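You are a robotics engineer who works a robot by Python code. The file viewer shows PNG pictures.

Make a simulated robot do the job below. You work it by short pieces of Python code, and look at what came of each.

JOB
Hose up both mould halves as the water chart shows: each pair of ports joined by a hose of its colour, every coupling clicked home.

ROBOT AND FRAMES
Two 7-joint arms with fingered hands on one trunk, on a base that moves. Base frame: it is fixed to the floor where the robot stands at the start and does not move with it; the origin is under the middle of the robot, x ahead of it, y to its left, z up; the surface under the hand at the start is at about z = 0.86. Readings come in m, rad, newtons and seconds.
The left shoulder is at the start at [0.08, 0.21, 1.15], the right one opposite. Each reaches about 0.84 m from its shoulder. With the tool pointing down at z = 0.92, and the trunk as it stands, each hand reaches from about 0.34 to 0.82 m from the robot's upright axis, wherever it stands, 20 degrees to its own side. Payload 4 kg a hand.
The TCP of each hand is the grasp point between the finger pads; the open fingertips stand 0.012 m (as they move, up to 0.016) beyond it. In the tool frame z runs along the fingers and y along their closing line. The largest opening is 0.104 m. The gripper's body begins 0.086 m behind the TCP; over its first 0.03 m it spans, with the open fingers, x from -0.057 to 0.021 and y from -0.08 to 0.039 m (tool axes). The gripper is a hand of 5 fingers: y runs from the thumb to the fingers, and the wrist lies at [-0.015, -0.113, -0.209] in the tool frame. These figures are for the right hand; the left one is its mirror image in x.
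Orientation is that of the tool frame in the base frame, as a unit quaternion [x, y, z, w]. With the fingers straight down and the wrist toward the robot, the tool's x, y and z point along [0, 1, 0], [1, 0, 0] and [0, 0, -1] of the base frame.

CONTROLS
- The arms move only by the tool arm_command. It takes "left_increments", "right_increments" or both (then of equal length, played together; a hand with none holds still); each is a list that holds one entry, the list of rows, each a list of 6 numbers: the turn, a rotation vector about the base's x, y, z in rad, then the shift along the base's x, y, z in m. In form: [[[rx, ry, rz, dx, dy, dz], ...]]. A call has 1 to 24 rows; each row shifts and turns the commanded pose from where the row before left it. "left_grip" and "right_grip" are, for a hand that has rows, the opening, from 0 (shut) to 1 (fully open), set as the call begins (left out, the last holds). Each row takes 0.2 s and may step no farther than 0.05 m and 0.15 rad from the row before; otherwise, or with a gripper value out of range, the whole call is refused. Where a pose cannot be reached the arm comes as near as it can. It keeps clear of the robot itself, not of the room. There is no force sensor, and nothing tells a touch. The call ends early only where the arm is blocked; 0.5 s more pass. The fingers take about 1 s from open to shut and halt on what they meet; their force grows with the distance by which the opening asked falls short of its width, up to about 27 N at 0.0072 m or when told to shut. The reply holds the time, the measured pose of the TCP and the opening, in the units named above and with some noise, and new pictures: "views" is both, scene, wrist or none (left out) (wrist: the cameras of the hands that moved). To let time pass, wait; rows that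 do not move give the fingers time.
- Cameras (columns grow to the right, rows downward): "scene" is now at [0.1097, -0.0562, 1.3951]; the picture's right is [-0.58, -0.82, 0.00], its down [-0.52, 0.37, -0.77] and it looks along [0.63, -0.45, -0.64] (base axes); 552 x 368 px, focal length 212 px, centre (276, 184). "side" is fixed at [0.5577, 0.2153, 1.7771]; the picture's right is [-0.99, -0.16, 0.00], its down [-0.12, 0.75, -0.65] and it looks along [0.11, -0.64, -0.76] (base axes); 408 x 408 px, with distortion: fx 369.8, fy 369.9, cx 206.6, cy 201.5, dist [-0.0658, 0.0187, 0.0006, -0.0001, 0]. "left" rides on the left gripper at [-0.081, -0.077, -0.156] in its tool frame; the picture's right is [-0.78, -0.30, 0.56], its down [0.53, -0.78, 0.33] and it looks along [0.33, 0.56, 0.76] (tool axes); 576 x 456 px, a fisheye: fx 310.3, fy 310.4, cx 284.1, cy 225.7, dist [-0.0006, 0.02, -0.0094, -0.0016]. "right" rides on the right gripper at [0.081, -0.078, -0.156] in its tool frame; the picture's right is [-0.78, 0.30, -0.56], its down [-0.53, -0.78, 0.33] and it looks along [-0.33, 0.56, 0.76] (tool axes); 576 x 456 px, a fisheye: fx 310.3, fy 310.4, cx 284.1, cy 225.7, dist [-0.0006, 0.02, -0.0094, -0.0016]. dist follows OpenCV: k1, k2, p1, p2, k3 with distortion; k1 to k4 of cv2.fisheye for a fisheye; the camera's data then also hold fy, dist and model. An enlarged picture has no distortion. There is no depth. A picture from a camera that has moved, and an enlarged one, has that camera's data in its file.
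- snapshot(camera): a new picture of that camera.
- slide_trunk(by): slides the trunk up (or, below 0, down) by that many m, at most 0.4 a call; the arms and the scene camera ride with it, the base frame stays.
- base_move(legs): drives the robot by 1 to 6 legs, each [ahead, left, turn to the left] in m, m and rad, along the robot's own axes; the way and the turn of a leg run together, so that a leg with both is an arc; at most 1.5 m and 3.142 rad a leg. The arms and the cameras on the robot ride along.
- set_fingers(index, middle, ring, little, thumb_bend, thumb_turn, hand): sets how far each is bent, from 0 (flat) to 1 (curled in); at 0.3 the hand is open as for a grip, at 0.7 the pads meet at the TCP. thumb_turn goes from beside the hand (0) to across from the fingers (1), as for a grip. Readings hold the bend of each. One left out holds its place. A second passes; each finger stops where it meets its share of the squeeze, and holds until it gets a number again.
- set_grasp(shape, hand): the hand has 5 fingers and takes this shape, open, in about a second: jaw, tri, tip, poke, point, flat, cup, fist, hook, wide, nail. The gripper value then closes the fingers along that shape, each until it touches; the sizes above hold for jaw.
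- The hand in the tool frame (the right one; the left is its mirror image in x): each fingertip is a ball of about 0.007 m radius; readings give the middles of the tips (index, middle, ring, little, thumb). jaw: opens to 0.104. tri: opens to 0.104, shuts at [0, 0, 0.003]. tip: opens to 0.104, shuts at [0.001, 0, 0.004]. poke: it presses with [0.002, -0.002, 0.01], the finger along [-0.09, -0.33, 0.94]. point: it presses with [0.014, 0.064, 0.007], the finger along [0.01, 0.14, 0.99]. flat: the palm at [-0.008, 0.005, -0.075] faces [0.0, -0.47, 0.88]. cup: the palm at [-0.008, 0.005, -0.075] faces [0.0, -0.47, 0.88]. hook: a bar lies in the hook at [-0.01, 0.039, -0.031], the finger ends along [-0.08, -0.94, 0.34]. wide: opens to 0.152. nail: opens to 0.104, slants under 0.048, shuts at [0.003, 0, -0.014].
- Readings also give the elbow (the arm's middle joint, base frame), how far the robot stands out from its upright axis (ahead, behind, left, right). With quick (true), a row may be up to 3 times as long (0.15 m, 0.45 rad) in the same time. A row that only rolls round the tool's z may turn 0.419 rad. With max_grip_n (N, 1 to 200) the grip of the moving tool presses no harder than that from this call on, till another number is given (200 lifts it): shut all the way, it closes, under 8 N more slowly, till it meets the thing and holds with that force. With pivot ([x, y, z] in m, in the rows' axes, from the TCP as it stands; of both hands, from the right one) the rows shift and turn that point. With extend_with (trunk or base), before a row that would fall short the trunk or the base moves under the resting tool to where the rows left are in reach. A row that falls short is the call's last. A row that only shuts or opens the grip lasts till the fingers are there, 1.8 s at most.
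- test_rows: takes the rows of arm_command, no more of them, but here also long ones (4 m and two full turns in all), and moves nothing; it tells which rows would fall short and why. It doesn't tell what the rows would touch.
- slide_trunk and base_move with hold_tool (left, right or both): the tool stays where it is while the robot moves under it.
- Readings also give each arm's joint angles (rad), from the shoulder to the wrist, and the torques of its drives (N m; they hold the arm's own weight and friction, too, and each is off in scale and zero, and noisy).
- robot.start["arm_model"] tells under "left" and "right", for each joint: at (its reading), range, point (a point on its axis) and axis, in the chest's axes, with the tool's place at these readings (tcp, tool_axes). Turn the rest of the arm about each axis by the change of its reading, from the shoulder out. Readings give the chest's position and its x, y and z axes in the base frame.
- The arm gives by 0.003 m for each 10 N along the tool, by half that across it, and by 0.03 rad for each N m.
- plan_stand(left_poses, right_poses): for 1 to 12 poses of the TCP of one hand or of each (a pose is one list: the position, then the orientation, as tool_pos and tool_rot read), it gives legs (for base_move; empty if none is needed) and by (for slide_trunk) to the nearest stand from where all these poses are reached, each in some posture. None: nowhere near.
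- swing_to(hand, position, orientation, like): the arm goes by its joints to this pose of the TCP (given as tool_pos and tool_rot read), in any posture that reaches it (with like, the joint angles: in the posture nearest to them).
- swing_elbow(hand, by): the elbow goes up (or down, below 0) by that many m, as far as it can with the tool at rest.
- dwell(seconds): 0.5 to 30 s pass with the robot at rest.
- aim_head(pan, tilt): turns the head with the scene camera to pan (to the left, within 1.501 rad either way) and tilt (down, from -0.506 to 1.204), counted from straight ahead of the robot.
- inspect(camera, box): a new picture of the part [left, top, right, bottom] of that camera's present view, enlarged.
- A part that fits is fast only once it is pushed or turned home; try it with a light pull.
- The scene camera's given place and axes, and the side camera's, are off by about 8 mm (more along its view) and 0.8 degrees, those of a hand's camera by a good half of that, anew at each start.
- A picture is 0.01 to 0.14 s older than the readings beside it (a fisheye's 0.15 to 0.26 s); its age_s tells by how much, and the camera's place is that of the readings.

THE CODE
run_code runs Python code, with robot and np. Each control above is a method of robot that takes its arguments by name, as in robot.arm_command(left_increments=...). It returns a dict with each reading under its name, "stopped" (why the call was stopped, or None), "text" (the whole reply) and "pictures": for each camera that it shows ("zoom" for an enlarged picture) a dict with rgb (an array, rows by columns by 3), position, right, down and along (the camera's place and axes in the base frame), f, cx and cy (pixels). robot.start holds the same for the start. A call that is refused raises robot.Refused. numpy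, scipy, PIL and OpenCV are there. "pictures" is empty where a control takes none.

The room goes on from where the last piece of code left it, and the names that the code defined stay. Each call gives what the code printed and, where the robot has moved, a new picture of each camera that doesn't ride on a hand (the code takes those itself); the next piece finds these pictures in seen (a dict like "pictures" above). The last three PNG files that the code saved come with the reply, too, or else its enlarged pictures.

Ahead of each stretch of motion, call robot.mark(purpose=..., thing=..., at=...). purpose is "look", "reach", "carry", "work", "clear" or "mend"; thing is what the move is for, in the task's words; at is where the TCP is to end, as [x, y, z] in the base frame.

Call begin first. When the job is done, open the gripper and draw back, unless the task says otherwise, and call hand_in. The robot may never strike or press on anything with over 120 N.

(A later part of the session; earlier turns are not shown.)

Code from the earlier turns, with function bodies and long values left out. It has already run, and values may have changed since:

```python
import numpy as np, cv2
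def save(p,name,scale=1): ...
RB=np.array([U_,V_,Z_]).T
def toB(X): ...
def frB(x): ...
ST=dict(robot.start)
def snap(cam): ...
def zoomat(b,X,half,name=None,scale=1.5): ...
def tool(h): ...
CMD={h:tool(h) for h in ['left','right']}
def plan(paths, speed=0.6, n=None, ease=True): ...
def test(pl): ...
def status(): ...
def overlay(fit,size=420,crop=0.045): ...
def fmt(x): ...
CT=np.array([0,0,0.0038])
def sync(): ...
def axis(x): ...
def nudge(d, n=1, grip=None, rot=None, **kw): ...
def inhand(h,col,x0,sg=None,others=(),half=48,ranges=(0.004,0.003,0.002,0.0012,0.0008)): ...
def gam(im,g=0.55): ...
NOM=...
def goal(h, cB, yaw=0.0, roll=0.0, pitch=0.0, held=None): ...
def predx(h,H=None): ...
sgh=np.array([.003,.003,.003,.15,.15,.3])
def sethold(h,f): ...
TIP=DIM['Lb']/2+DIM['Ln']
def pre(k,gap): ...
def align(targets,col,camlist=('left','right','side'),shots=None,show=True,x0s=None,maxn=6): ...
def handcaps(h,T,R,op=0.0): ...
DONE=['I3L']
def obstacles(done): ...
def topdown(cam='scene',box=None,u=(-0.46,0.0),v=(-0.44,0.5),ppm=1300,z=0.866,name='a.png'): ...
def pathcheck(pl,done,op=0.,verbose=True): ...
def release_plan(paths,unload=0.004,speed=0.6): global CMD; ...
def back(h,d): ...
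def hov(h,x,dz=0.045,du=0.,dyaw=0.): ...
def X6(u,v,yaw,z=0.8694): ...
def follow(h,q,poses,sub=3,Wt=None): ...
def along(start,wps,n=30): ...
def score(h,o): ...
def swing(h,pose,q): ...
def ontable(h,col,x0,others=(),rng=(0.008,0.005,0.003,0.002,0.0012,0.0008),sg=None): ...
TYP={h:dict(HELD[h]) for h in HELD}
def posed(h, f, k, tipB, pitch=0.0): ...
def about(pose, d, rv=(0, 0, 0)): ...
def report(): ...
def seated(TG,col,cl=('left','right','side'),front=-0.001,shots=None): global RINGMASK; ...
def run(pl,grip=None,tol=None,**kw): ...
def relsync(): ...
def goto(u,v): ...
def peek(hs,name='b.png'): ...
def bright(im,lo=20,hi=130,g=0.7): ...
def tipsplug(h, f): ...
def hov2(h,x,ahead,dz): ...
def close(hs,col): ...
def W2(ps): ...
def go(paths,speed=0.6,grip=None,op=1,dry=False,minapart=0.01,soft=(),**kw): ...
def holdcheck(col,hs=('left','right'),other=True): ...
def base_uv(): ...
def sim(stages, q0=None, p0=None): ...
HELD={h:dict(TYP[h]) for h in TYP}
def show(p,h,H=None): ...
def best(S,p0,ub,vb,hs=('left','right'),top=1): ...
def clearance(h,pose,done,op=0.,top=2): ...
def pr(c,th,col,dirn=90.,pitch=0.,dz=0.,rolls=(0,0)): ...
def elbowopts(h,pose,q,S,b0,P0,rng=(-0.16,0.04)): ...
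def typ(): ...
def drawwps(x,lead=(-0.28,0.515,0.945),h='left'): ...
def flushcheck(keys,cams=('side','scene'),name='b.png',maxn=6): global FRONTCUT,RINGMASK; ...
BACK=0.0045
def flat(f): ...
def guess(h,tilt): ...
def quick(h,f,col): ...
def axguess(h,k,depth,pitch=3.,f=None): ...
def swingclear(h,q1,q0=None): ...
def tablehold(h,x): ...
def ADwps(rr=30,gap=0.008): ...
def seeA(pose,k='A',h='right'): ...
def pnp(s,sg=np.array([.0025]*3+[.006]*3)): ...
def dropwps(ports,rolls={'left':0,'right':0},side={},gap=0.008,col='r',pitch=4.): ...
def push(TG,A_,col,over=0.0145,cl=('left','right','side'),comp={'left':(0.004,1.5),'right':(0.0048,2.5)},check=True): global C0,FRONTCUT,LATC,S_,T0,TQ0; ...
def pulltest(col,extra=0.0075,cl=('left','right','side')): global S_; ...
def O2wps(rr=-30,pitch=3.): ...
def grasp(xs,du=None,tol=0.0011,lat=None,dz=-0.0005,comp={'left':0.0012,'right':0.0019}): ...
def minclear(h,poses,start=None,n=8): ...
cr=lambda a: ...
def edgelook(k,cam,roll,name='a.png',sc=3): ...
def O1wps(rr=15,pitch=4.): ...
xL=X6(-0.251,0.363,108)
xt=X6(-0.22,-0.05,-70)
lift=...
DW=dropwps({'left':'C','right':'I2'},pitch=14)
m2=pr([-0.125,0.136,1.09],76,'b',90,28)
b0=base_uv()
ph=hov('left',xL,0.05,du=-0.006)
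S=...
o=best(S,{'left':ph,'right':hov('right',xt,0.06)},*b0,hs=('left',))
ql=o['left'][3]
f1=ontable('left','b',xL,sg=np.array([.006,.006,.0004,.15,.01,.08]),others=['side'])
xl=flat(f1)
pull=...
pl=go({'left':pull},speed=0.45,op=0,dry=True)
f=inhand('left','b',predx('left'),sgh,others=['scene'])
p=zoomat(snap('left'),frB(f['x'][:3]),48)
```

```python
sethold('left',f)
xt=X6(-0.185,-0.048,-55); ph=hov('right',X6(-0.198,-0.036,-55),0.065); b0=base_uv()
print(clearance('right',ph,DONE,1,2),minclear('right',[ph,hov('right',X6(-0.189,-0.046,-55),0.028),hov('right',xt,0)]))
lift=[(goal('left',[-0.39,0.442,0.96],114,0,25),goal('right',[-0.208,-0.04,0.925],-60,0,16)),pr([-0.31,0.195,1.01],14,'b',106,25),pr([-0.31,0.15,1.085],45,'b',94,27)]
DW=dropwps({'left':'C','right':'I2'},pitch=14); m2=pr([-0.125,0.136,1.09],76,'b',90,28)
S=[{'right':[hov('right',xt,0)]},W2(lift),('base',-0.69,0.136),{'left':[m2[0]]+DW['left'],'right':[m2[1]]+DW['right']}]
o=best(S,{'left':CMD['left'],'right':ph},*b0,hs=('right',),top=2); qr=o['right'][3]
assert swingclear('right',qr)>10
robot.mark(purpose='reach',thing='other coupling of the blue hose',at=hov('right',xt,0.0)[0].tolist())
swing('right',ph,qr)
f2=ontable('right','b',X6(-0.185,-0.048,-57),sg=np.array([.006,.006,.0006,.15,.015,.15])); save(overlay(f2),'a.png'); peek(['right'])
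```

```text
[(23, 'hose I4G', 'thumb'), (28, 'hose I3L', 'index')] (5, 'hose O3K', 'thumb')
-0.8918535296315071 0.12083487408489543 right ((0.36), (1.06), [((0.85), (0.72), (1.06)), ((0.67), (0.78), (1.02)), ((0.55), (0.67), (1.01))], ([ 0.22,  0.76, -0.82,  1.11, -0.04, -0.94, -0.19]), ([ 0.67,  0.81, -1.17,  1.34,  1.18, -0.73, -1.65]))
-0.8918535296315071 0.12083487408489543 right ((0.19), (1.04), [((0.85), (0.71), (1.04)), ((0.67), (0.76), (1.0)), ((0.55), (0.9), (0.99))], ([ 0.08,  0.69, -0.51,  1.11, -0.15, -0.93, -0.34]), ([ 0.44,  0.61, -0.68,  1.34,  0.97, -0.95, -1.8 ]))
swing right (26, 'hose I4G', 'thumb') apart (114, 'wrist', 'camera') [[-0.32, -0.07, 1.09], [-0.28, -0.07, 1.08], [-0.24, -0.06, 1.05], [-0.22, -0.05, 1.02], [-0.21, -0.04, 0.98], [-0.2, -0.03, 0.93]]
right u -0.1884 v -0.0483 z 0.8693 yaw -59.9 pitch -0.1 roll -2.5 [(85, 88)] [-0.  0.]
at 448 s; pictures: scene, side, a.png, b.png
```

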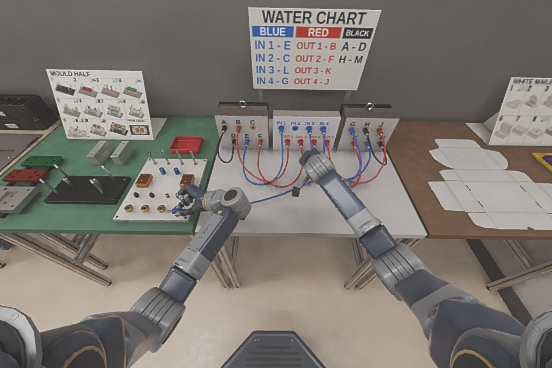

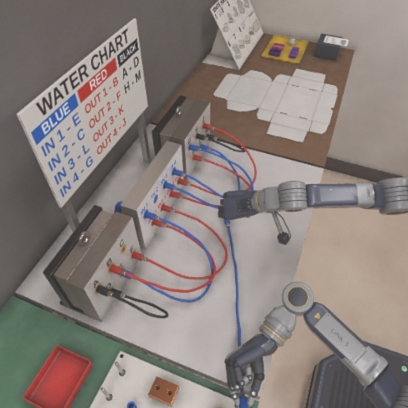

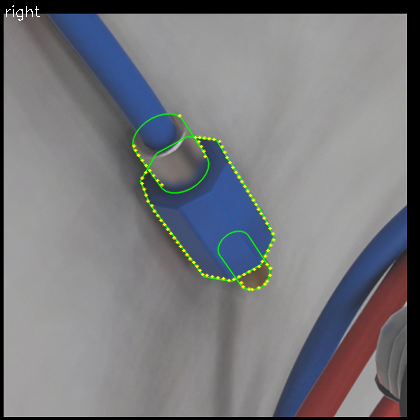

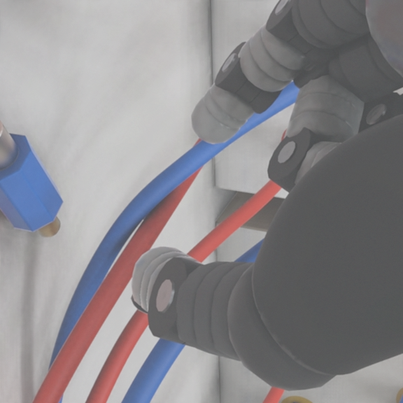

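```python
xr=flat(f2); xr[2]=0.8695; xr[3]=np.radians(-58); sync()
W={'right':[hov2('right',xr,-0.009,0.028),hov2('right',xr,-0.003,0.012),hov2('right',xr,0,-0.002)]}
pl=go(W,speed=0.28,dry=True)
r=go(W,speed=0.28)
T,R=tool('right'); a=axis(xr); e=toB(T+R@CT)-(xr[:3]-a*BACK+[0,0,-0.0005]); print('pinch error',(e*1000).round(1))
f=inhand('right','b',f2['x'],np.array([.002,.002,.0015,.05,.01,.03])); tipsplug('right',f); print(fmt(f['x'])); save(overlay(f,400,0.035),'b.png')
```

```text
right 7 rows [(10, 'hose I3L', 'little', 5), (10, 'hose O2F', 'index', 6), (10, 'hose O3K', 'thumb', 4)]
hands apart 117
every row is in reach
right fingertips at the last pose, as now bent (base frame): [[0.625, -0.491, 0.865], [0.59, -0.475, 0.911], [0.59, -0.484, 0.927], [0.591, -0.488, 0.939], [0.58, -0.506, 0.866]]
right {'s': np.float64(0.6633816505363155), 'mg': np.float64(0.85), 'j6': np.float64(0.76), 'elz': np.float64(1.05), 'inn': np.float64(0.25), 'err': np.float64(0.0), 'qend': array([ 0.17,  0.74, -0.81,  0.89, -0.16, -0.76, -0.04])}
right 7 rows [(10, 'hose I3L', 'little', 5), (10, 'hose O2F', 'index', 6), (10, 'hose O3K', 'thumb', 4)]
hands apart 117
pinch error [2.5 2.5 1.1]
right w 0.031 tilt 40.5 side -1.6 index [-4.4 25.2  0.4] thumb [ -3.4 -22.7   1.1] [(61, 62)]
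u -0.1876 v -0.0464 z 0.8701 yaw -59.5 pitch -0.3 roll -0.4
at 450 s; pictures: scene, side, b.png
```

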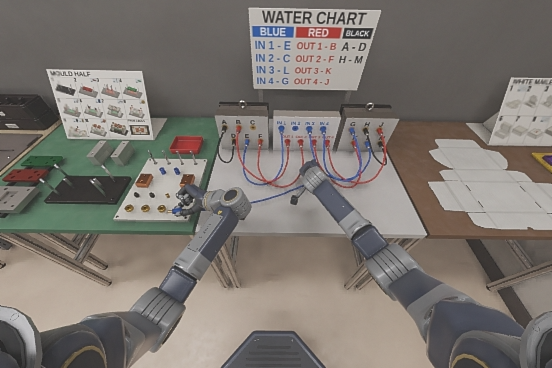

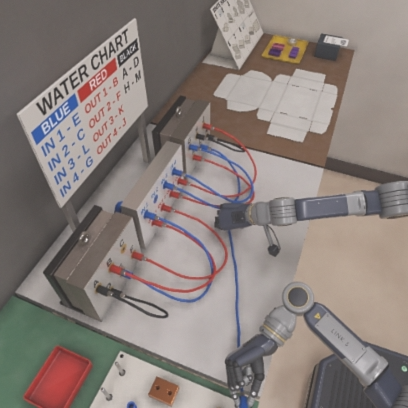

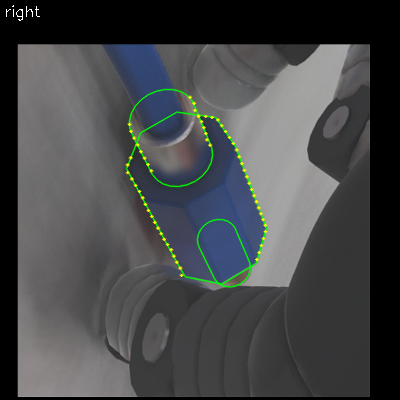

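```python
F=close(['right'],'b'); print(fmt(F['right']['x'])); sync()
print(show(CMD['left'],'left',HELD['left']),show(CMD['right'],'right',HELD['right']))
lift=[(goal('left',[-0.394,0.447,0.945],117,0,23),goal('right',[-0.203,-0.037,0.89],-58,0,8)),
      (goal('left',[-0.388,0.443,0.965],114,0,26),goal('right',[-0.222,-0.036,0.935],-59,0,18)),pr([-0.31,0.195,1.015],14,'b',107,25),pr([-0.31,0.15,1.085],45,'b',94,27)]
for p_ in lift: print(show(p_[0],'left',HELD['left']),show(p_[1],'right',HELD['right']))
pl=go(W2(lift),speed=0.5,op=0,dry=True)
def plugclear(h,poses):
    Po,Ro,No=obstacles(DONE); out=[]
    for T,R in poses:
        c=T+R@HELD[h]['ct']; a=R@HELD[h]['at']; P=toB(np.array([c+a*s for s in (-0.022,-0.01,0,0.01,0.018,0.026)])); rr=np.array([.0054,.0093,.0093,.0093,.004,.004])
        D=np.linalg.norm(P[:,None]-Po[None],axis=2)-rr[:,None]-Ro[None]; out.append((round(D.min()*1000),str(No[D.min(0).argmin()])))
    return min(out)
print(plugclear('right',pl['right'][1]))
DW=dropwps({'left':'C','right':'I2'},pitch=14); m2=pr([-0.125,0.136,1.09],76,'b',90,28)
_=sim([W2(lift),('base',-0.69,0.136),{'left':[m2[0]]+DW['left'],'right':[m2[1]]+DW['right']}])
```

```text
right w 0.0107 tilt 41.3 side -0.1 index [-3.6 12.9  0.8] thumb [ -4.1 -13.5   1.2] [(45, 46)]
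u -0.1837 v -0.0445 z 0.8685 yaw -57.9 pitch -1.3 roll 0.0
([-0.396, 0.447, 0.934], np.float64(118.3), np.float64(20.0)) ([-0.184, -0.045, 0.868], np.float64(-57.9), np.float64(-1.3))
([-0.394, 0.447, 0.945], np.float64(117.0), np.float64(23.0)) ([-0.203, -0.037, 0.89], np.float64(-58.0), np.float64(8.0))
([-0.388, 0.443, 0.965], np.float64(114.0), np.float64(26.0)) ([-0.222, -0.036, 0.935], np.float64(-59.0), np.float64(18.0))
([-0.385, 0.439, 1.015], np.float64(93.0), np.float64(25.0)) ([-0.235, -0.049, 1.015], np.float64(-59.0), np.float64(25.0))
([-0.325, 0.366, 1.085], np.float64(49.0), np.float64(27.0)) ([-0.295, -0.066, 1.085], np.float64(-41.0), np.float64(27.0))
left 22 rows [(25, 'green low', 'index', 0), (55, 'table', 'camera', 0), (172, 'hose I1E', 'camera', 0)]
right 22 rows [(10, 'hose O2F', 'index', 0), (12, 'hose I3L', 'little', 0), (16, 'hose O3K', 'thumb', 1)]
hands apart 73
every row is in reach
left fingertips at the last pose, as now bent (base frame): [[0.559, -0.079, 1.083], [0.505, -0.097, 1.116], [0.504, -0.097, 1.135], [0.503, -0.097, 1.148], [0.546, -0.059, 1.087
left {'s': np.float64(0.13898236690666452), 'mg': np.float64(0.26), 'j6': np.float64(1.01), 'elz': np.float64(0.99), 'inn': np.float64(0.25), 'err': np.float64(0.0), 'qend': array([ 0.7 ,  0.29, -0.88,  2.03, -0.16, -1.01, -1.05])}
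right {'s': np.float64(0.32253592809800363), 'mg': np.float64(0.66), 'j6': np.float64(0.78), 'elz': np.float64(1.01), 'inn': np.float64(0.25), 'err': np.float64(0.0), 'qend': array([ 0.64,  0.46, -1.04,  1.9 , -0.26, -1.03, -0.69])}
(-4, 'hose O3K')
0 left margin 0.26 j6 1.01 elbow low 0.99 in 0.25 err 0.0 [ 0.7  0.3 -0.9  2.  -0.2 -1.  -1. ] [-0.77  0.39  0.99]
0 right margin 0.66 j6 0.78 elbow low 1.01 in 0.25 err 0.0 [ 0.6  0.5 -1.   1.9 -0.3 -1.  -0.7] [-0.72 -0.17  1.01]
   apart (245, 'wrist', 'wrist')
2 left margin 0.51 j6 0.78 elbow low 0.99 in 0.27 err 0.0 [ 0.6  0.7 -1.   1.3  1.2 -0.8 -2. ] [-0.47  0.47  1.05]
2 right margin 0.54 j6 0.53 elbow low 1.01 in 0.3 err 0.0 [ 0.7  0.8 -1.3  1.4  1.2 -0.6 -1.6] [-0.46 -0.23  1.07]
   apart (117, 'index', 'index')
at 451 s; pictures: scene, side, a.png
```

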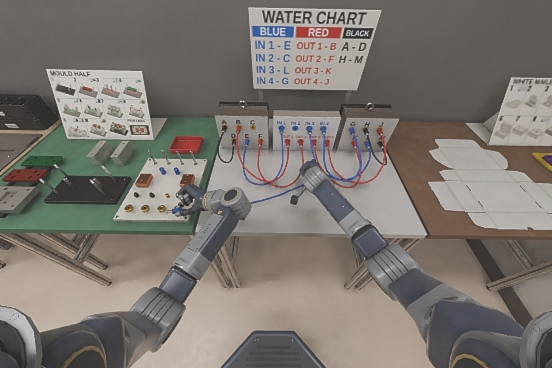

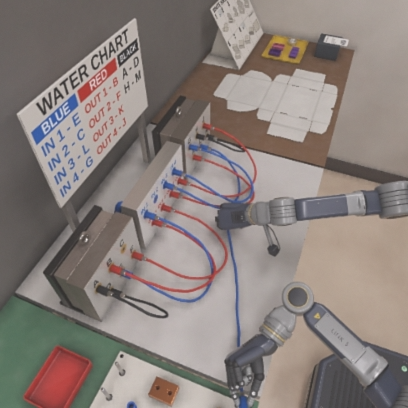

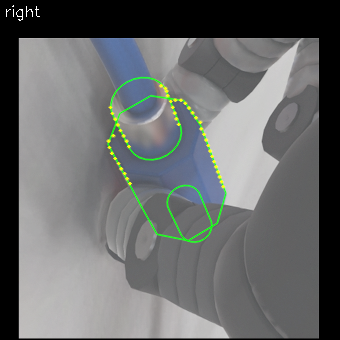

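```python
Po,Ro,No=obstacles(DONE); m_=(Po[:,1]>-0.15)&(Po[:,1]<0.13)&(Po[:,0]<-0.1); Po,Ro=Po[m_],Ro[m_]
def both(pose):
    P,Rr,_=handcaps('right',*pose,0); P,Rr=P[::2],Rr[::2]; T,R=pose; c=T+R@HELD['right']['ct']; a=R@HELD['right']['at']
    P=np.vstack([P,toB(np.array([c+a*s for s in (0,0.01,0.018,0.026)]))]); Rr=np.r_[Rr,.0093,.0093,.004,.004]
    return (np.linalg.norm(P[:,None]-Po[None],axis=2)-Rr[:,None]-Ro[None]).min()*1000
res=[]
for u1 in (-0.195,-0.205,-0.215):
  for v1 in (-0.04,-0.033,-0.026):
    for z1 in (0.875,0.885):
      for y1 in (-58,-50):
        p1=goal('right',[u1,v1,z1],y1,0,3); c1=min(both(p) for p in along(CMD['right'],[p1],3))
        for u2,v2 in ((-0.215,-0.022),(-0.228,-0.028),(-0.235,-0.02)):
            p2=goal('right',[u2,v2,0.93],y1,0,16); res.append((round(min(c1,min(both(p) for p in along(p1,[p2],5))),1),u1,v1,z1,y1,u2,v2))
print(both(CMD['right'])); [print(r_) for r_ in sorted(res,reverse=True)[:6]]
```

```text
9.485228535463452
(np.float64(10.7), -0.215, -0.026, 0.885, -50, -0.215, -0.022)
(np.float64(10.7), -0.215, -0.026, 0.885, -50, -0.228, -0.028)
(np.float64(10.7), -0.215, -0.026, 0.885, -50, -0.235, -0.02)
(np.float64(10.3), -0.215, -0.026, 0.875, -50, -0.215, -0.022)
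(np.float64(10.3), -0.215, -0.026, 0.875, -50, -0.228, -0.028)
(np.float64(10.3), -0.215, -0.026, 0.875, -50, -0.235, -0.02)
at 451 s; pictures: none, as the robot has not moved
```

```python
lift=[(goal('left',[-0.405,0.458,0.945],115,0,23),goal('right',[-0.215,-0.026,0.883],-51,0,4)),
      (goal('left',[-0.40,0.458,0.968],109,0,26),goal('right',[-0.232,-0.025,0.935],-53,0,18)),pr([-0.315,0.205,1.015],16,'b',107,25),pr([-0.31,0.15,1.085],45,'b',94,28)]
pl=go(W2(lift),speed=0.5,op=0,dry=True); print(min(both(p) for p in pl['right'][1][:10]))
robot.mark(purpose='carry',thing='blue hose to C and IN 2',at=goal('left',pre('C',0.008))[0].tolist())
r=go(W2(lift),speed=0.5,op=0); goto(-0.69,0.136); status()
holdcheck('b',other=False)
print(show(CMD['left'],'left',HELD['left']),show(CMD['right'],'right',HELD['right']))
```

```text
left 22 rows [(25, 'green low', 'index', 0), (55, 'table', 'camera', 0), (174, 'hose I1E', 'camera', 0)]
right 22 rows [(10, 'hose O2F', 'index', 0), (13, 'hose I3L', 'little', 0), (18, 'hose O3K', 'thumb', 0)]
hands apart 103
every row is in reach
left fingertips at the last pose, as now bent (base frame): [[0.558, -0.079, 1.082], [0.504, -0.098, 1.114], [0.502, -0.098, 1.133], [0.501, -0.098, 1.146], [0.545, -0.059, 1.086
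left {'s': np.float64(0.12492986779576586), 'mg': np.float64(0.3), 'j6': np.float64(0.99), 'elz': np.float64(0.99), 'inn': np.float64(0.25), 'err': np.float64(0.0), 'qend': array([ 0.68,  0.27, -0.86,  2.02, -0.19, -0.99, -1.06])}
right {'s': np.float64(0.2988987703776724), 'mg': np.float64(0.67), 'j6': np.float64(0.77), 'elz': np.float64(1.01), 'inn': np.float64(0.25), 'err': np.float64(0.0), 'qend': array([ 0.62,  0.44, -1.02,  1.9 , -0.29, -1.01, -0.71])}
10.005284704089432
left 22 rows [(25, 'green low', 'index', 0), (55, 'table', 'camera', 0), (174, 'hose I1E', 'camera', 0)]
right 22 rows [(10, 'hose O2F', 'index', 0), (13, 'hose I3L', 'little', 0), (18, 'hose O3K', 'thumb', 0)]
hands apart 103
base [-0.6869  0.138 ] 0.0
left tcp [-0.1299  0.3767  1.0878] err mm [ 0.2  0.  -0.1] rot err deg [ 0.    0.   -0.01] w 0.0074 elbow [-0.57  0.4   0.99] q [ 0.73  0.27 -0.9   2.04 -0.18 -0.99 -1.05]
right tcp [-0.0996 -0.0519  1.0834] err mm [0. 0. 0.] rot err deg [0. 0. 0.] w 0.0112 elbow [-0.53 -0.15  1.  ] q [ 0.6   0.4  -0.98  1.91 -0.3  -1.   -0.74]
left w 0.0074 tilt 39.5 side -4.7 index [-2.4  9.8 -1.2] thumb [ -1.7 -14.1   0.6] [(46, 47)]
right w 0.0112 tilt 36.1 side -0.4 index [-4.  13.5 -0.1] thumb [ -3.5 -13.4   1.5] [(51, 51)]
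([-0.126, 0.379, 1.085], np.float64(44.9), np.float64(31.3)) ([-0.094, -0.056, 1.083], np.float64(-41.8), np.float64(33.1))
at 459 s; pictures: scene, side, a.png
```

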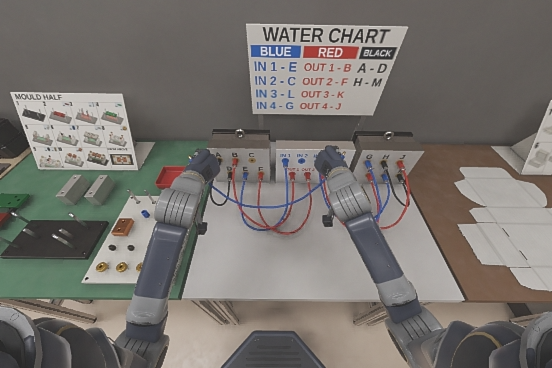

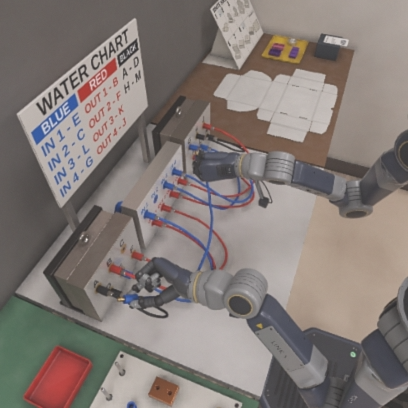

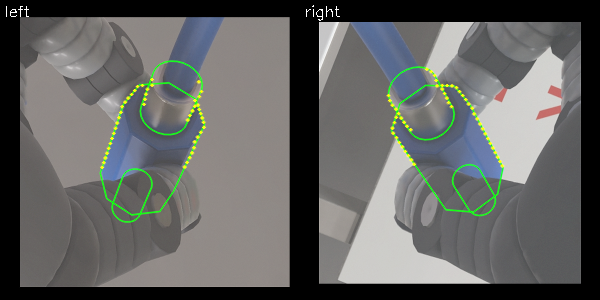

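```python
DW={}
for h,k in (('left','C'),('right','I2')):
    pe=pre(k,0.008)-[0,0,TIP*np.sin(np.radians(14))]+[0.001,0,0]; sg=1 if h=='left' else -1; rl=-4 if h=='left' else 0
    DW[h]=[goal(h,np.r_[pe[:2]+[-0.04,0.004*sg],1.035],4*sg,rl,28),goal(h,pe+[-0.012,0,0.016],0,rl,20),goal(h,pe,0,rl,14)]
m2=pr([-0.115,0.138,1.085],76,'b',90,33)
W={'left':[m2[0]]+DW['left'],'right':[m2[1]]+DW['right']}
pl=go(W,speed=0.5,op=0,dry=True)
for h in pl: assert score(h,follow(h,ST[h+'_joint angles'],pl[h][1]))['j6']>0.2
r=go(W,speed=0.5,op=0); status()
TG={'left':'C','right':'I2'}; FRONTCUT=-0.001; A_,sh_=align(TG,'b',maxn=4)
for h in TG: tipsplug(h,A_[h])
```

```text
left 17 rows [(21, 'hose O1B', 'thumb', 16), (25, 'plug B', 'thumb', 16), (27, 'face', 'thumb', 16)]
right 17 rows [(22, 'hose I1E', 'index', 16), (22, 'hose I3L', 'thumb', 16), (27, 'plug I3', 'thumb', 16)]
hands apart 111
every row is in reach
left fingertips at the last pose, as now bent (base frame): [[0.808, -0.28, 0.977], [0.768, -0.258, 1.025], [0.772, -0.259, 1.043], [0.775, -0.26, 1.055], [0.814, -0.256, 0.981]]
left {'s': np.float64(0.17055819279631151), 'mg': np.float64(0.53), 'j6': np.float64(0.77), 'elz': np.float64(0.99), 'inn': np.float64(0.27), 'err': np.float64(0.0), 'qend': array([ 0.57,  0.75, -1.01,  1.34,  1.04, -0.82, -1.71])}
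right {'s': np.float64(0.260470892950099), 'mg': np.float64(0.59), 'j6': np.float64(0.67), 'elz': np.float64(1.0), 'inn': np.float64(0.28), 'err': np.float64(0.0), 'qend': array([ 0.65,  0.82, -1.17,  1.33,  1.16, -0.72, -1.59])}
left 17 rows [(21, 'hose O1B', 'thumb', 16), (25, 'plug B', 'thumb', 16), (27, 'face', 'thumb', 16)]
right 17 rows [(22, 'hose I1E', 'index', 16), (22, 'hose I3L', 'thumb', 16), (27, 'plug I3', 'thumb', 16)]
hands apart 111
left tcp [-0.0388  0.2274  0.9838] err mm [ 0.5 -0.6  1.7] rot err deg [ 0.09 -0.15 -0.23] w 0.0075 elbow [-0.45  0.46  1.05] q [ 0.57  0.74 -0.99  1.36  1.03 -0.83 -1.72]
right tcp [-0.0423  0.044   0.9811] err mm [-0.8 -0.6  0.8] rot err deg [0.1  0.08 0.07] w 0.0105 elbow [-0.45 -0.22  1.07] q [ 0.65  0.8  -1.14  1.36  1.12 -0.75 -1.57]
left C tip mm [-5.9 -1.6  0.8] front [-19.7  -1.   -2.9] yaw -2.2 pitch 14.7 [(45, 46), (68, 68), (56, 62)] sh [ 0.1 -0.2  0.2  0.  -0.1  0.1] in tool [0.1 2.  7.3] [ 0.779 -0.05   0.624]
right I2 tip mm [-9.3  1.8  1.6] front [-22.9   1.8  -3.1] yaw -0.2 pitch 19.1 [(47, 49), (44, 45), (51, 59)] sh [-0.  -0.1  0.2  0.3  0.  -0.1] in tool [-2.7  1.3  8.2] [-0.859 -0.011  0.513]
left w 0.0075 tilt 38.7 side -2.9 index [-3.   7.5 -0.1] thumb [ -3.9 -15.4   1.7] [(45, 46), (68, 68), (56, 62)]
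right w 0.0105 tilt 30.8 side -0.6 index [-5.4 12.5  1.7] thumb [ -4.7 -14.4   3.4] [(47, 49), (44, 45), (51, 59)]
at 463 s; pictures: scene, side, a.png
```

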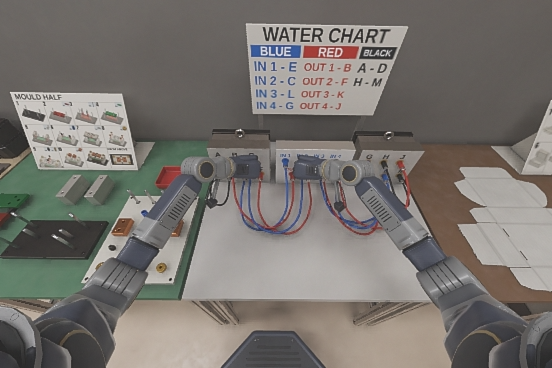

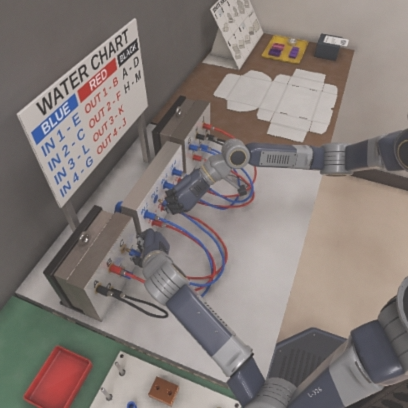

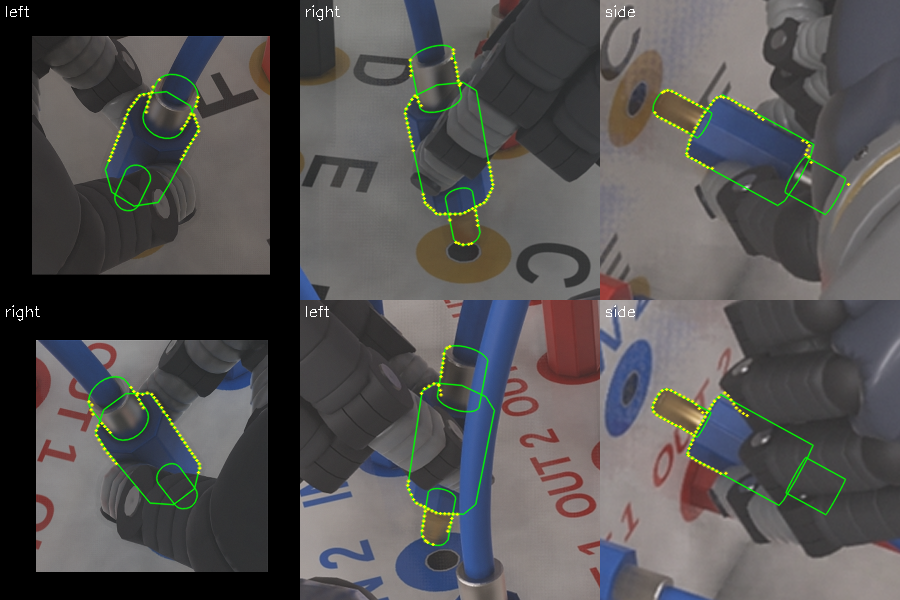

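```python
for h in TG: sethold(h,A_[h])
robot.mark(purpose='work',thing='blue hose couplings into C and IN 2',at=goal('left',pre('C',-0.0143))[0].tolist())
r=run(plan({h:[posed(h,A_[h],TG[h],[-0.0022,0,0.0004],A_[h]['x'][4])] for h in TG},n=2,ease=False))
A_,sh_=align(TG,'b',maxn=4); save(np.vstack([overlay(A_[h],300,0.04) for h in TG]),'b.png')
for h in TG: sethold(h,A_[h]); assert np.linalg.norm(A_[h]['tip'][1:])<0.003 and abs(A_[h]['x'][3])<0.07 and A_[h]['tip'][0]<-0.0005
TQ0={h:np.array(ST[h+'_joint torques']) for h in TG}; T0={h:tool(h) for h in TG}; C0=dict(CMD); P={}
for h in TG:
    a=axis(A_[h]['x']); sc=A_[h]['tip']-a*0.003; t0=-A_[h]['tip'][0]
    P[h]=[back(h,[t0*0.6,-sc[1],-sc[2]-0.0003]),back(h,[t0+0.0055,-sc[1],-sc[2]])]
r=run(plan(P,n=4,ease=False)); report()
mv={h:((tool(h)[0]-T0[h][0])@RB)[0]+A_[h]['tip'][0] for h in TG}; print(mv)
B_,sh_=align(TG,'b',maxn=3)
```

```text
left C tip mm [-1.6  0.   1.3] front [-15.4  -0.1  -2.3] yaw 0.5 pitch 14.6 [(43, 44), (63, 63), (61, 66)] sh [-0.  -0.1  0.2  0.1  0.   0.2] in tool [-0.1  1.8  7.4] [ 0.78  -0.056  0.623]
right I2 tip mm [-1.9  0.1  0.6] front [-15.4   0.   -4.2] yaw 0.3 pitch 19.6 [(42, 48), (42, 48), (48, 56)] sh [-0.  -0.1  0.2  0.3 -0.  -0.2] in tool [-3.   1.6  8.2] [-0.862 -0.002  0.506]
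left moved [ 5.1 -1.2 -1.5] force [4.2 0.5 1.3] 0.0079
right moved [ 4.7 -0.2  1.1] force [ 9.   2.7 -1. ] 0.0108
{'left': np.float64(0.0035020081606965394), 'right': np.float64(0.0028181543283039515)}
left C tip mm [ 2.8 -0.4  0.1] front [-11.1  -0.5  -3.1] yaw 0.3 pitch 13.2 [(43, 45), (47, 48), (50, 54)] sh [ 0.2 -0.2  0.3  0.1  0.   0.1] in tool [0.1 2.1 7.1] [ 0.765 -0.052  0.642]
right I2 tip mm [2.3 0.2 0.5] front [-11.2   0.2  -4.2] yaw 0.0 pitch 19.2 [(44, 47), (47, 51), (39, 46)] sh [ 0.1  0.1  0.3  0.2 -0.  -0.1] in tool [-2.4  1.5  7.3] [-0.861 -0.011  0.509]
at 466 s; pictures: scene, side, b.png, a.png
```

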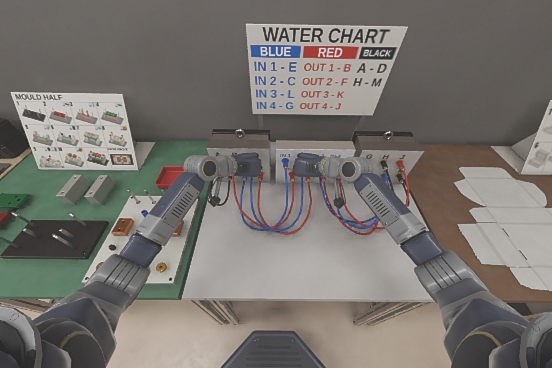

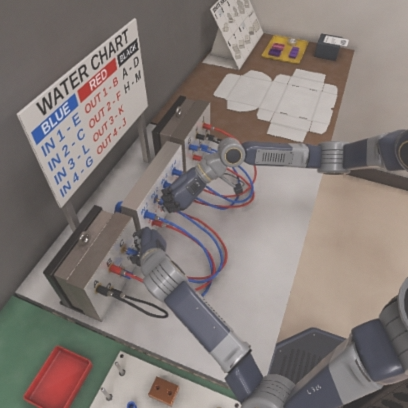

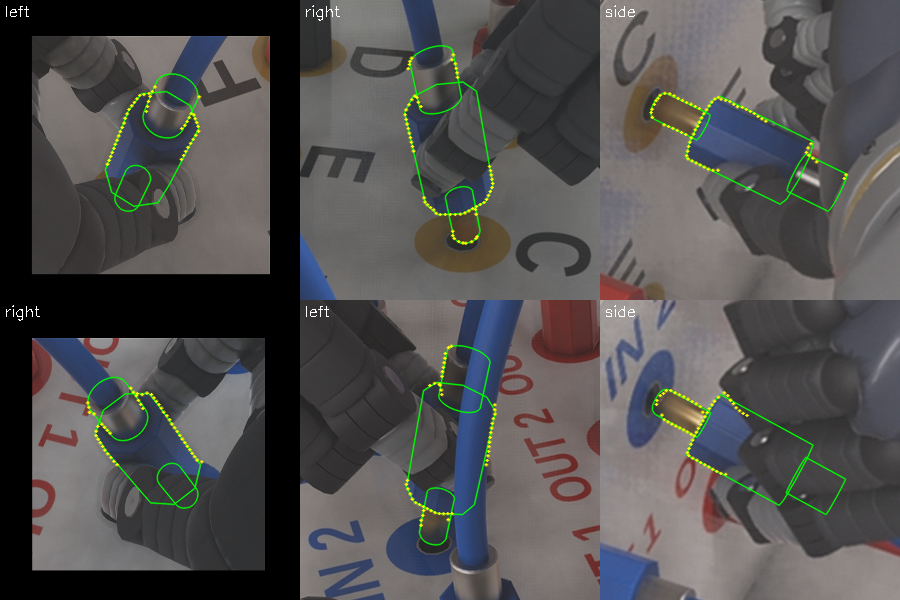

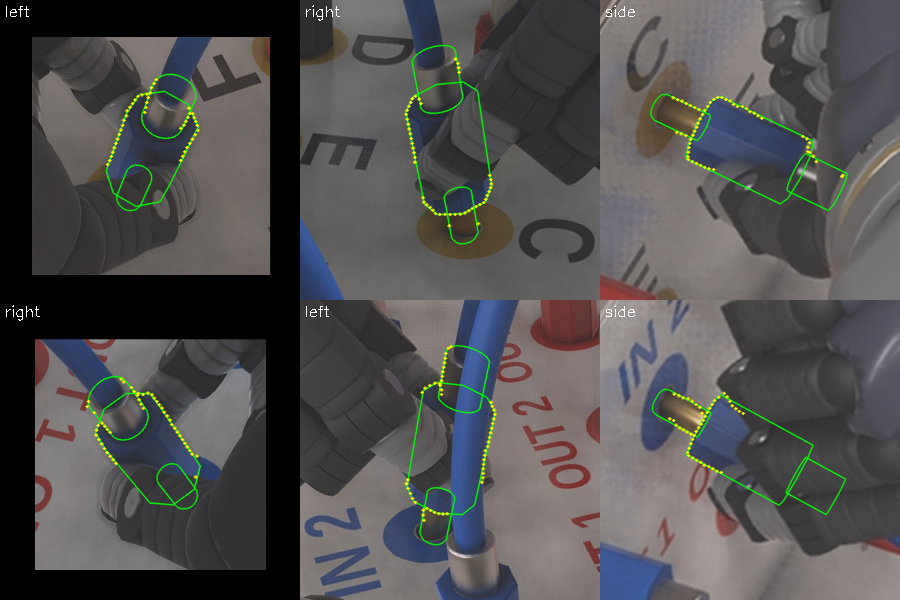

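```python
P={'left':[about(CMD['left'],[0.0015,0.0007,0.0045],[0,4.5,0]),about(CMD['left'],[0.005,0.0015,0.0088],[0,9,-0.5])],
   'right':[about(CMD['right'],[0.001,-0.0008,0.006],[0,3.5,0]),about(CMD['right'],[0.0045,-0.002,0.012],[0,7,1])]}
r=run(plan(P,n=6,ease=False),tol=0.03); report()
A_,sh_=align(TG,'b',maxn=3,x0s={h:axguess(h,TG[h],0.0075,2,B_[h]) for h in TG})
for h in TG: tipsplug(h,A_[h])
```

```text
left moved [10.2 -0.8  6.4] force [6.6 2.7 3.3] 0.0056
right moved [ 8.8 -0.9 10.7] force [10.  -0.8  3.6] 0.0099
left C tip mm [ 7.7  0.3 -0. ] front [-6.6 -0.4  0.2] yaw 2.7 pitch -0.7 [(44, 46), (51, 51), (27, 29)] sh [ 0.  -0.2  0.1  0.1 -0.2  0.1] in tool [0.  2.5 7. ] [ 0.702 -0.097  0.706]
right I2 tip mm [7.6 0.4 0.2] front [-6.7  0.2 -0.2] yaw 0.8 pitch 1.4 [(42, 43), (43, 44), (22, 26)] sh [-0.   0.   0.1  0.1  0.1 -0.1] in tool [-1.5  2.2  7.9] [-0.75  -0.02   0.661]
left w 0.0056 tilt 45.2 side -5.6 index [-3.5  7.5  1.9] thumb [ -3.7 -15.1   1.8] [(44, 46), (51, 51), (27, 29)]
right w 0.0099 tilt 41.4 side -1.1 index [-3.5 10.7  2.5] thumb [ -4.8 -14.7   1.9] [(42, 43), (43, 44), (22, 26)]
at 468 s; pictures: scene, side, a.png
```

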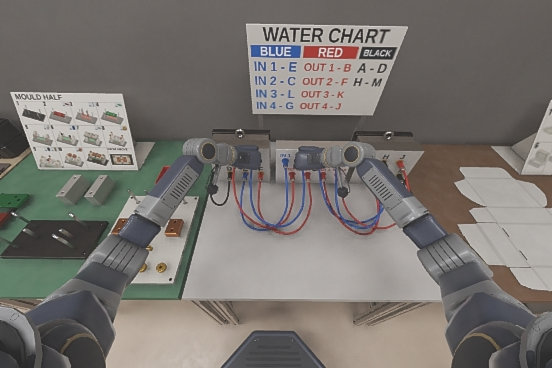

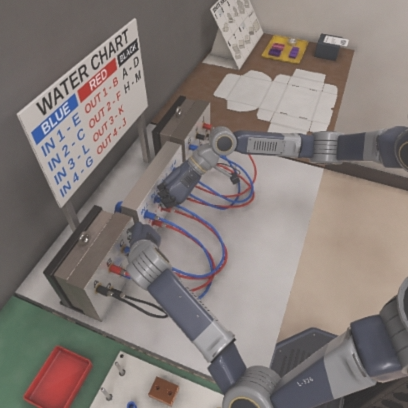

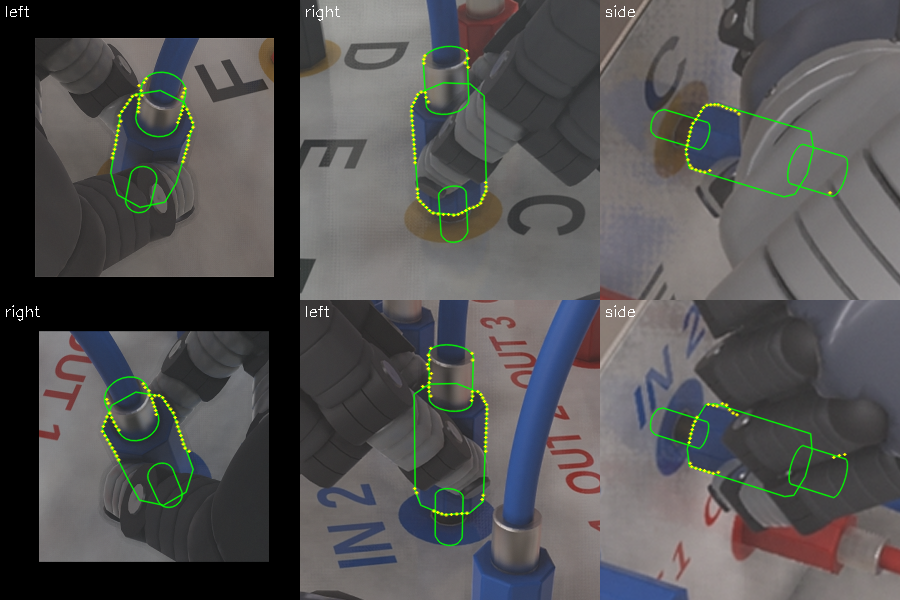

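```python
P={'left':[about(CMD['left'],[0.006,0.003,-0.0003],[0,0,-1.2]),about(CMD['left'],[0.0175,0.0045,-0.0005],[0,0,-2])],
   'right':[about(CMD['right'],[0.006,-0.001,0],[0,0,0.6]),about(CMD['right'],[0.0175,-0.0025,0],[0,0,1.3])]}
LATC={'left':np.array([0,0.0055,0]),'right':np.array([0,-0.0045,0])}
r=run(plan(P,n=5,ease=False),tol=0.035); report()
FRONTCUT=-0.003; S_=seated(TG,'b',front=-0.001)
for h in TG: tipsplug(h,S_[h]); print(clearance(h,tool(h),DONE,0,2))
```

```text
left moved [18.7  0.4  5.9] force [19.6  5.6  3.4] 0.0057
right moved [18.9 -1.7 13.4] force [19.9 -3.1  4.2] 0.01
left C front mm [-0.2  0.1  0. ] sd 0.23 yaw -0.9 pitch 0.4 [(41, 44), (33, 33), (1, 1)] in tool [-1.   3.1  6.2] [ 0.726 -0.084  0.682]
right I2 front mm [-0.3  0.   0.1] sd 0.22 yaw 0.7 pitch 0.2 [(36, 36), (35, 35), (4, 4)] in tool [0.7 2.2 7.4] [-0.741 -0.047  0.67 ]
left w 0.0057 tilt 43.2 side -4.8 index [-1.4  8.4  1.1] thumb [ -2.5 -14.4   1.4] [(41, 44), (33, 33), (1, 1)]
[(4, 'face', 'thumb'), (20, 'plug B', 'thumb')]
right w 0.01 tilt 42.1 side -2.7 index [-2.8 11.5  2.1] thumb [ -4.  -13.7   1.9] [(36, 36), (35, 35), (4, 4)]
[(4, 'face', 'thumb'), (17, 'plug I3', 'thumb')]
at 470 s; pictures: scene, side, a.png
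```

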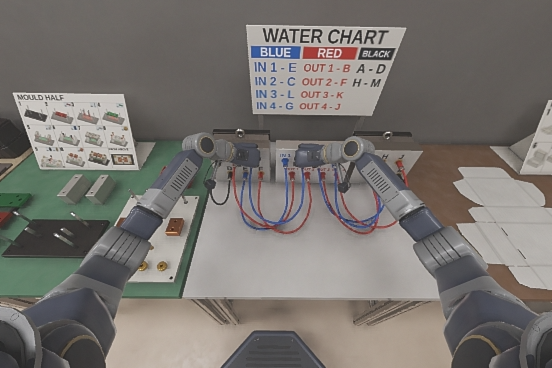

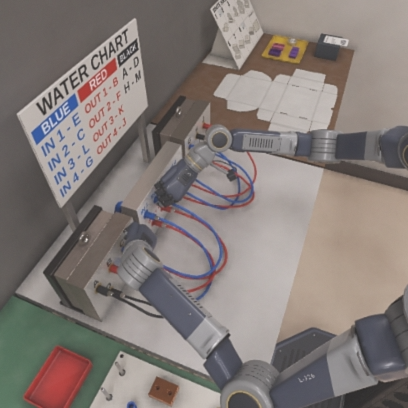

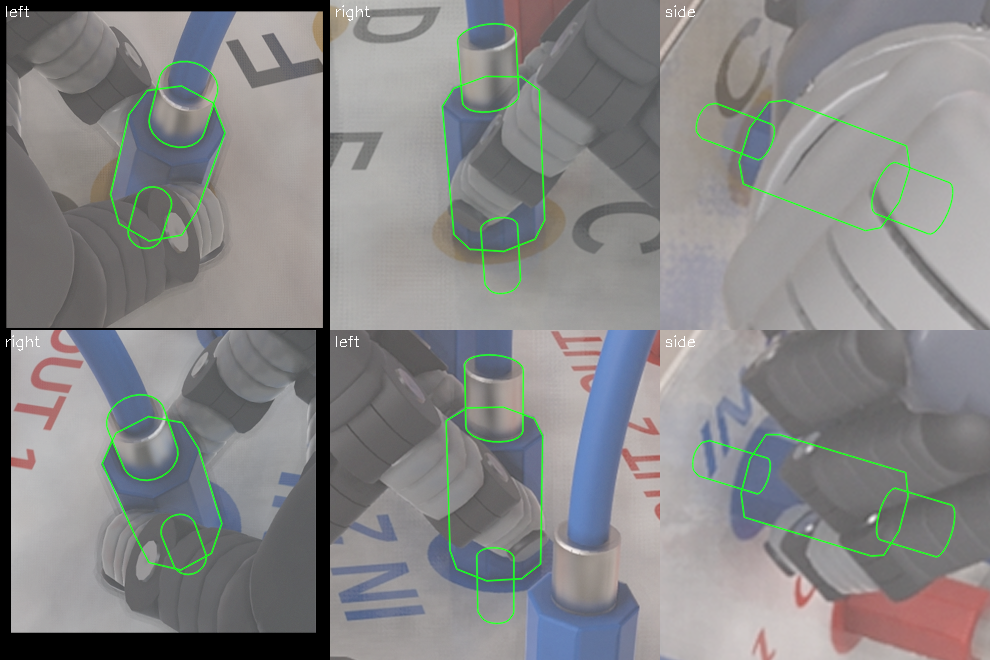

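```python
pulltest('b',extra=0.008)
```

```text
{'left': array([-19.3,  -4.4,   0. ]), 'right': array([-18.8,   3.6,   0. ])}
left moved [15.3  0.7  5.8] force [-6.5  4.   2.5] 0.0053
right moved [14.  -1.5 12.1] force [-3.1 -1.7  4.4] 0.0098
left C front mm [-0.4  0.   0. ] sd 0.23 yaw -0.5 pitch 0.4 [(39, 44), (28, 28), (2, 4)] in tool [0.5 2.7 7.2] [ 0.718 -0.076  0.692]
right I2 front mm [-0.3 -0.3 -0.1] sd 0.24 yaw 2.1 pitch 0.8 [(35, 36), (26, 26), (10, 10)] in tool [-2.1  2.3  8.3] [-0.74  -0.009  0.673]
at 471 s; pictures: scene, side, a.png
```

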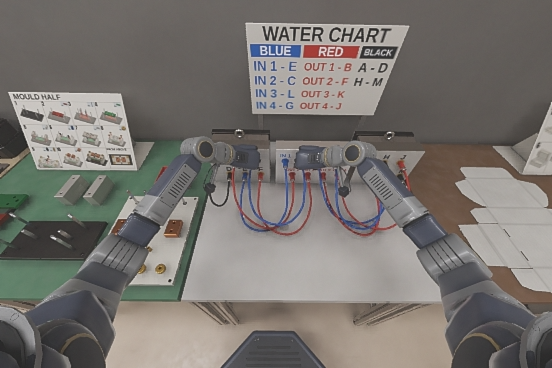

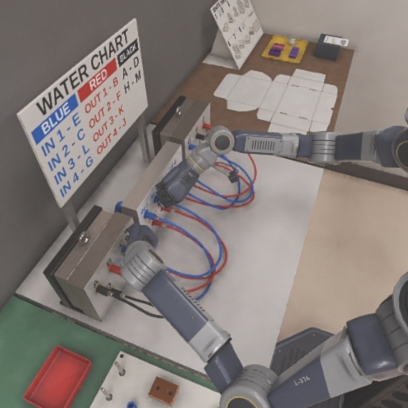

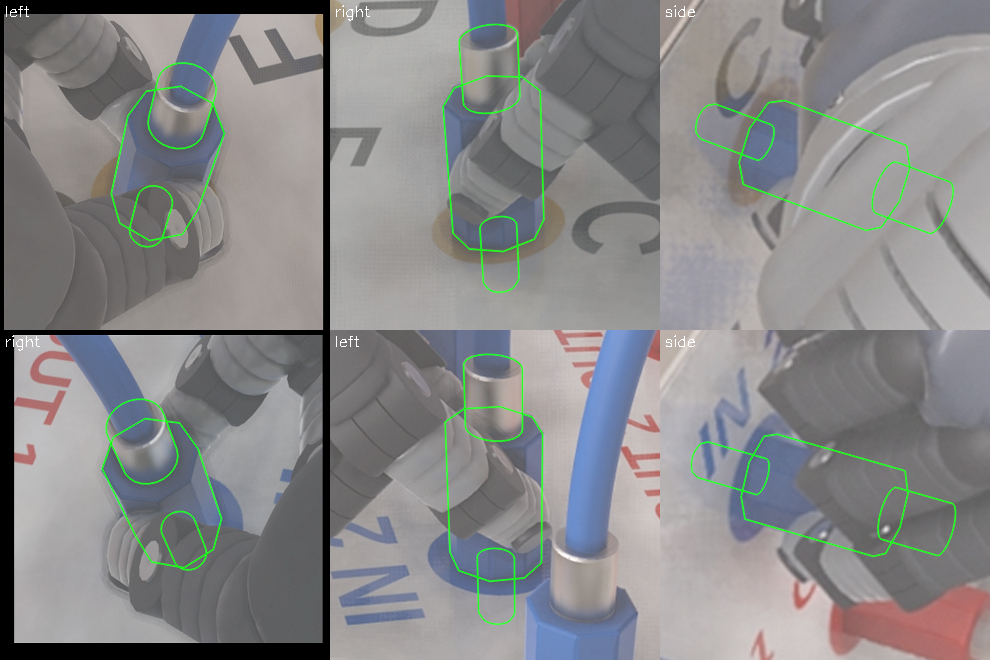

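```python
nudge({'right':[-0.0025,0,0]},n=1,tol=0.03); report(); S_=seated({'right':'I2'},'b',front=-0.0005)
assert S_['right']['front'][0]>-0.001
DONE.append('I2C'); relsync(); typ()
rel={'left':[back('left',[-0.012,0.0,0.025]),goal('left',[-0.085,0.24,1.06],4)],'right':[back('right',[-0.012,0.0,0.025]),goal('right',[-0.085,0.03,1.06],-4)]}
pl=release_plan(rel,unload=0.005); pc=pathcheck(pl,DONE,1); assert 'every row is in reach' in test(pl)['text'] and min(pc[h][0][0] for h in pc)>-1
home={'left':[goal('left',[-0.29,0.36,1.09],12)],'right':[goal('right',[-0.29,-0.09,1.09],-12)]}
_=sim([rel,home])
robot.mark(purpose='clear',thing='blue hose IN 2 - C',at=home['left'][-1][0].tolist())
r=run(pl,grip={'left':0.31,'right':0.31})
r=go(home,speed=0.6,grip={'left':1.0,'right':1.0},op=4); status()
```

```text
left moved [15.2  0.8  5.9] force [-7.4  3.2  3.4] 0.0053
right moved [13.4 -3.4 10.9] force [-7.4 -1.4  6.1] 0.0094
right I2 front mm [-0.6 -0.4 -0. ] sd 0.23 yaw 3.4 pitch 0.2 [(32, 35), (23, 23), (8, 10)] in tool [-3.   2.5  8.6] [-0.733  0.019  0.68 ]
left 8 rows [(5, 'face', 'thumb', 0), (5, 'plug C', 'index', 0), (13, 'plug B', 'thumb', 0), (17, 'hose I2C', 'index', 0)]
right 8 rows [(1, 'plug I2', 'index', 0), (7, 'face', 'thumb', 0), (9, 'plug I3', 'thumb', 0), (14, 'hose I2C', 'index', 0)]
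hands apart 120
0 left margin 0.78 j6 0.98 elbow low 1.08 in 0.33 err 0.0 [ 0.6  0.9 -0.9  1.6  1.1 -1.2 -1.2] [-0.43  0.49  1.09]
0 right margin 0.9 j6 0.88 elbow low 1.1 in 0.35 err 0.0 [ 0.7  1.  -1.1  1.6  1.2 -1.1 -1.2] [-0.43 -0.25  1.11]
   apart (134, 'index', 'index')
1 left margin 0.23 j6 1.28 elbow low 1.02 in 0.35 err 0.0 [ 1.4  0.5 -0.9  2.3  1.2 -1.7 -1.2] [-0.59  0.49  1.02]
1 right margin 0.25 j6 1.15 elbow low 1.06 in 0.4 err 0.0 [ 1.6  0.7 -1.2  2.3  1.3 -1.5 -1.2] [-0.62 -0.27  1.06]
   apart (366, 'index', 'index')
left 10 rows [(72, 'hose O1B', 'thumb', 0), (76, 'hose AD', 'thumb', 1), (83, 'hose I2C', 'index', 0)]
right 10 rows [(73, 'hose I1E', 'index', 0), (73, 'hose I3L', 'thumb', 0), (82, 'hose I2C', 'index', 0)]
hands apart 145
left tcp [-0.3002  0.3569  1.0963] err mm [-2.1 -1.1  1.9] rot err deg [-0.28  0.03 -0.03] w 0.0914 elbow [-0.59  0.49  1.02] q [ 1.36  0.54 -0.92  2.32  1.2  -1.7  -1.22]
right tcp [-0.3014 -0.0863  1.0982] err mm [-3.3  1.8  3.8] rot err deg [ 0.02 -0.03  0.69] w 0.0919 elbow [-0.62 -0.27  1.06] q [ 1.56  0.76 -1.18  2.32  1.33 -1.48 -1.16]
at 477 s; pictures: scene, side, a.png
```

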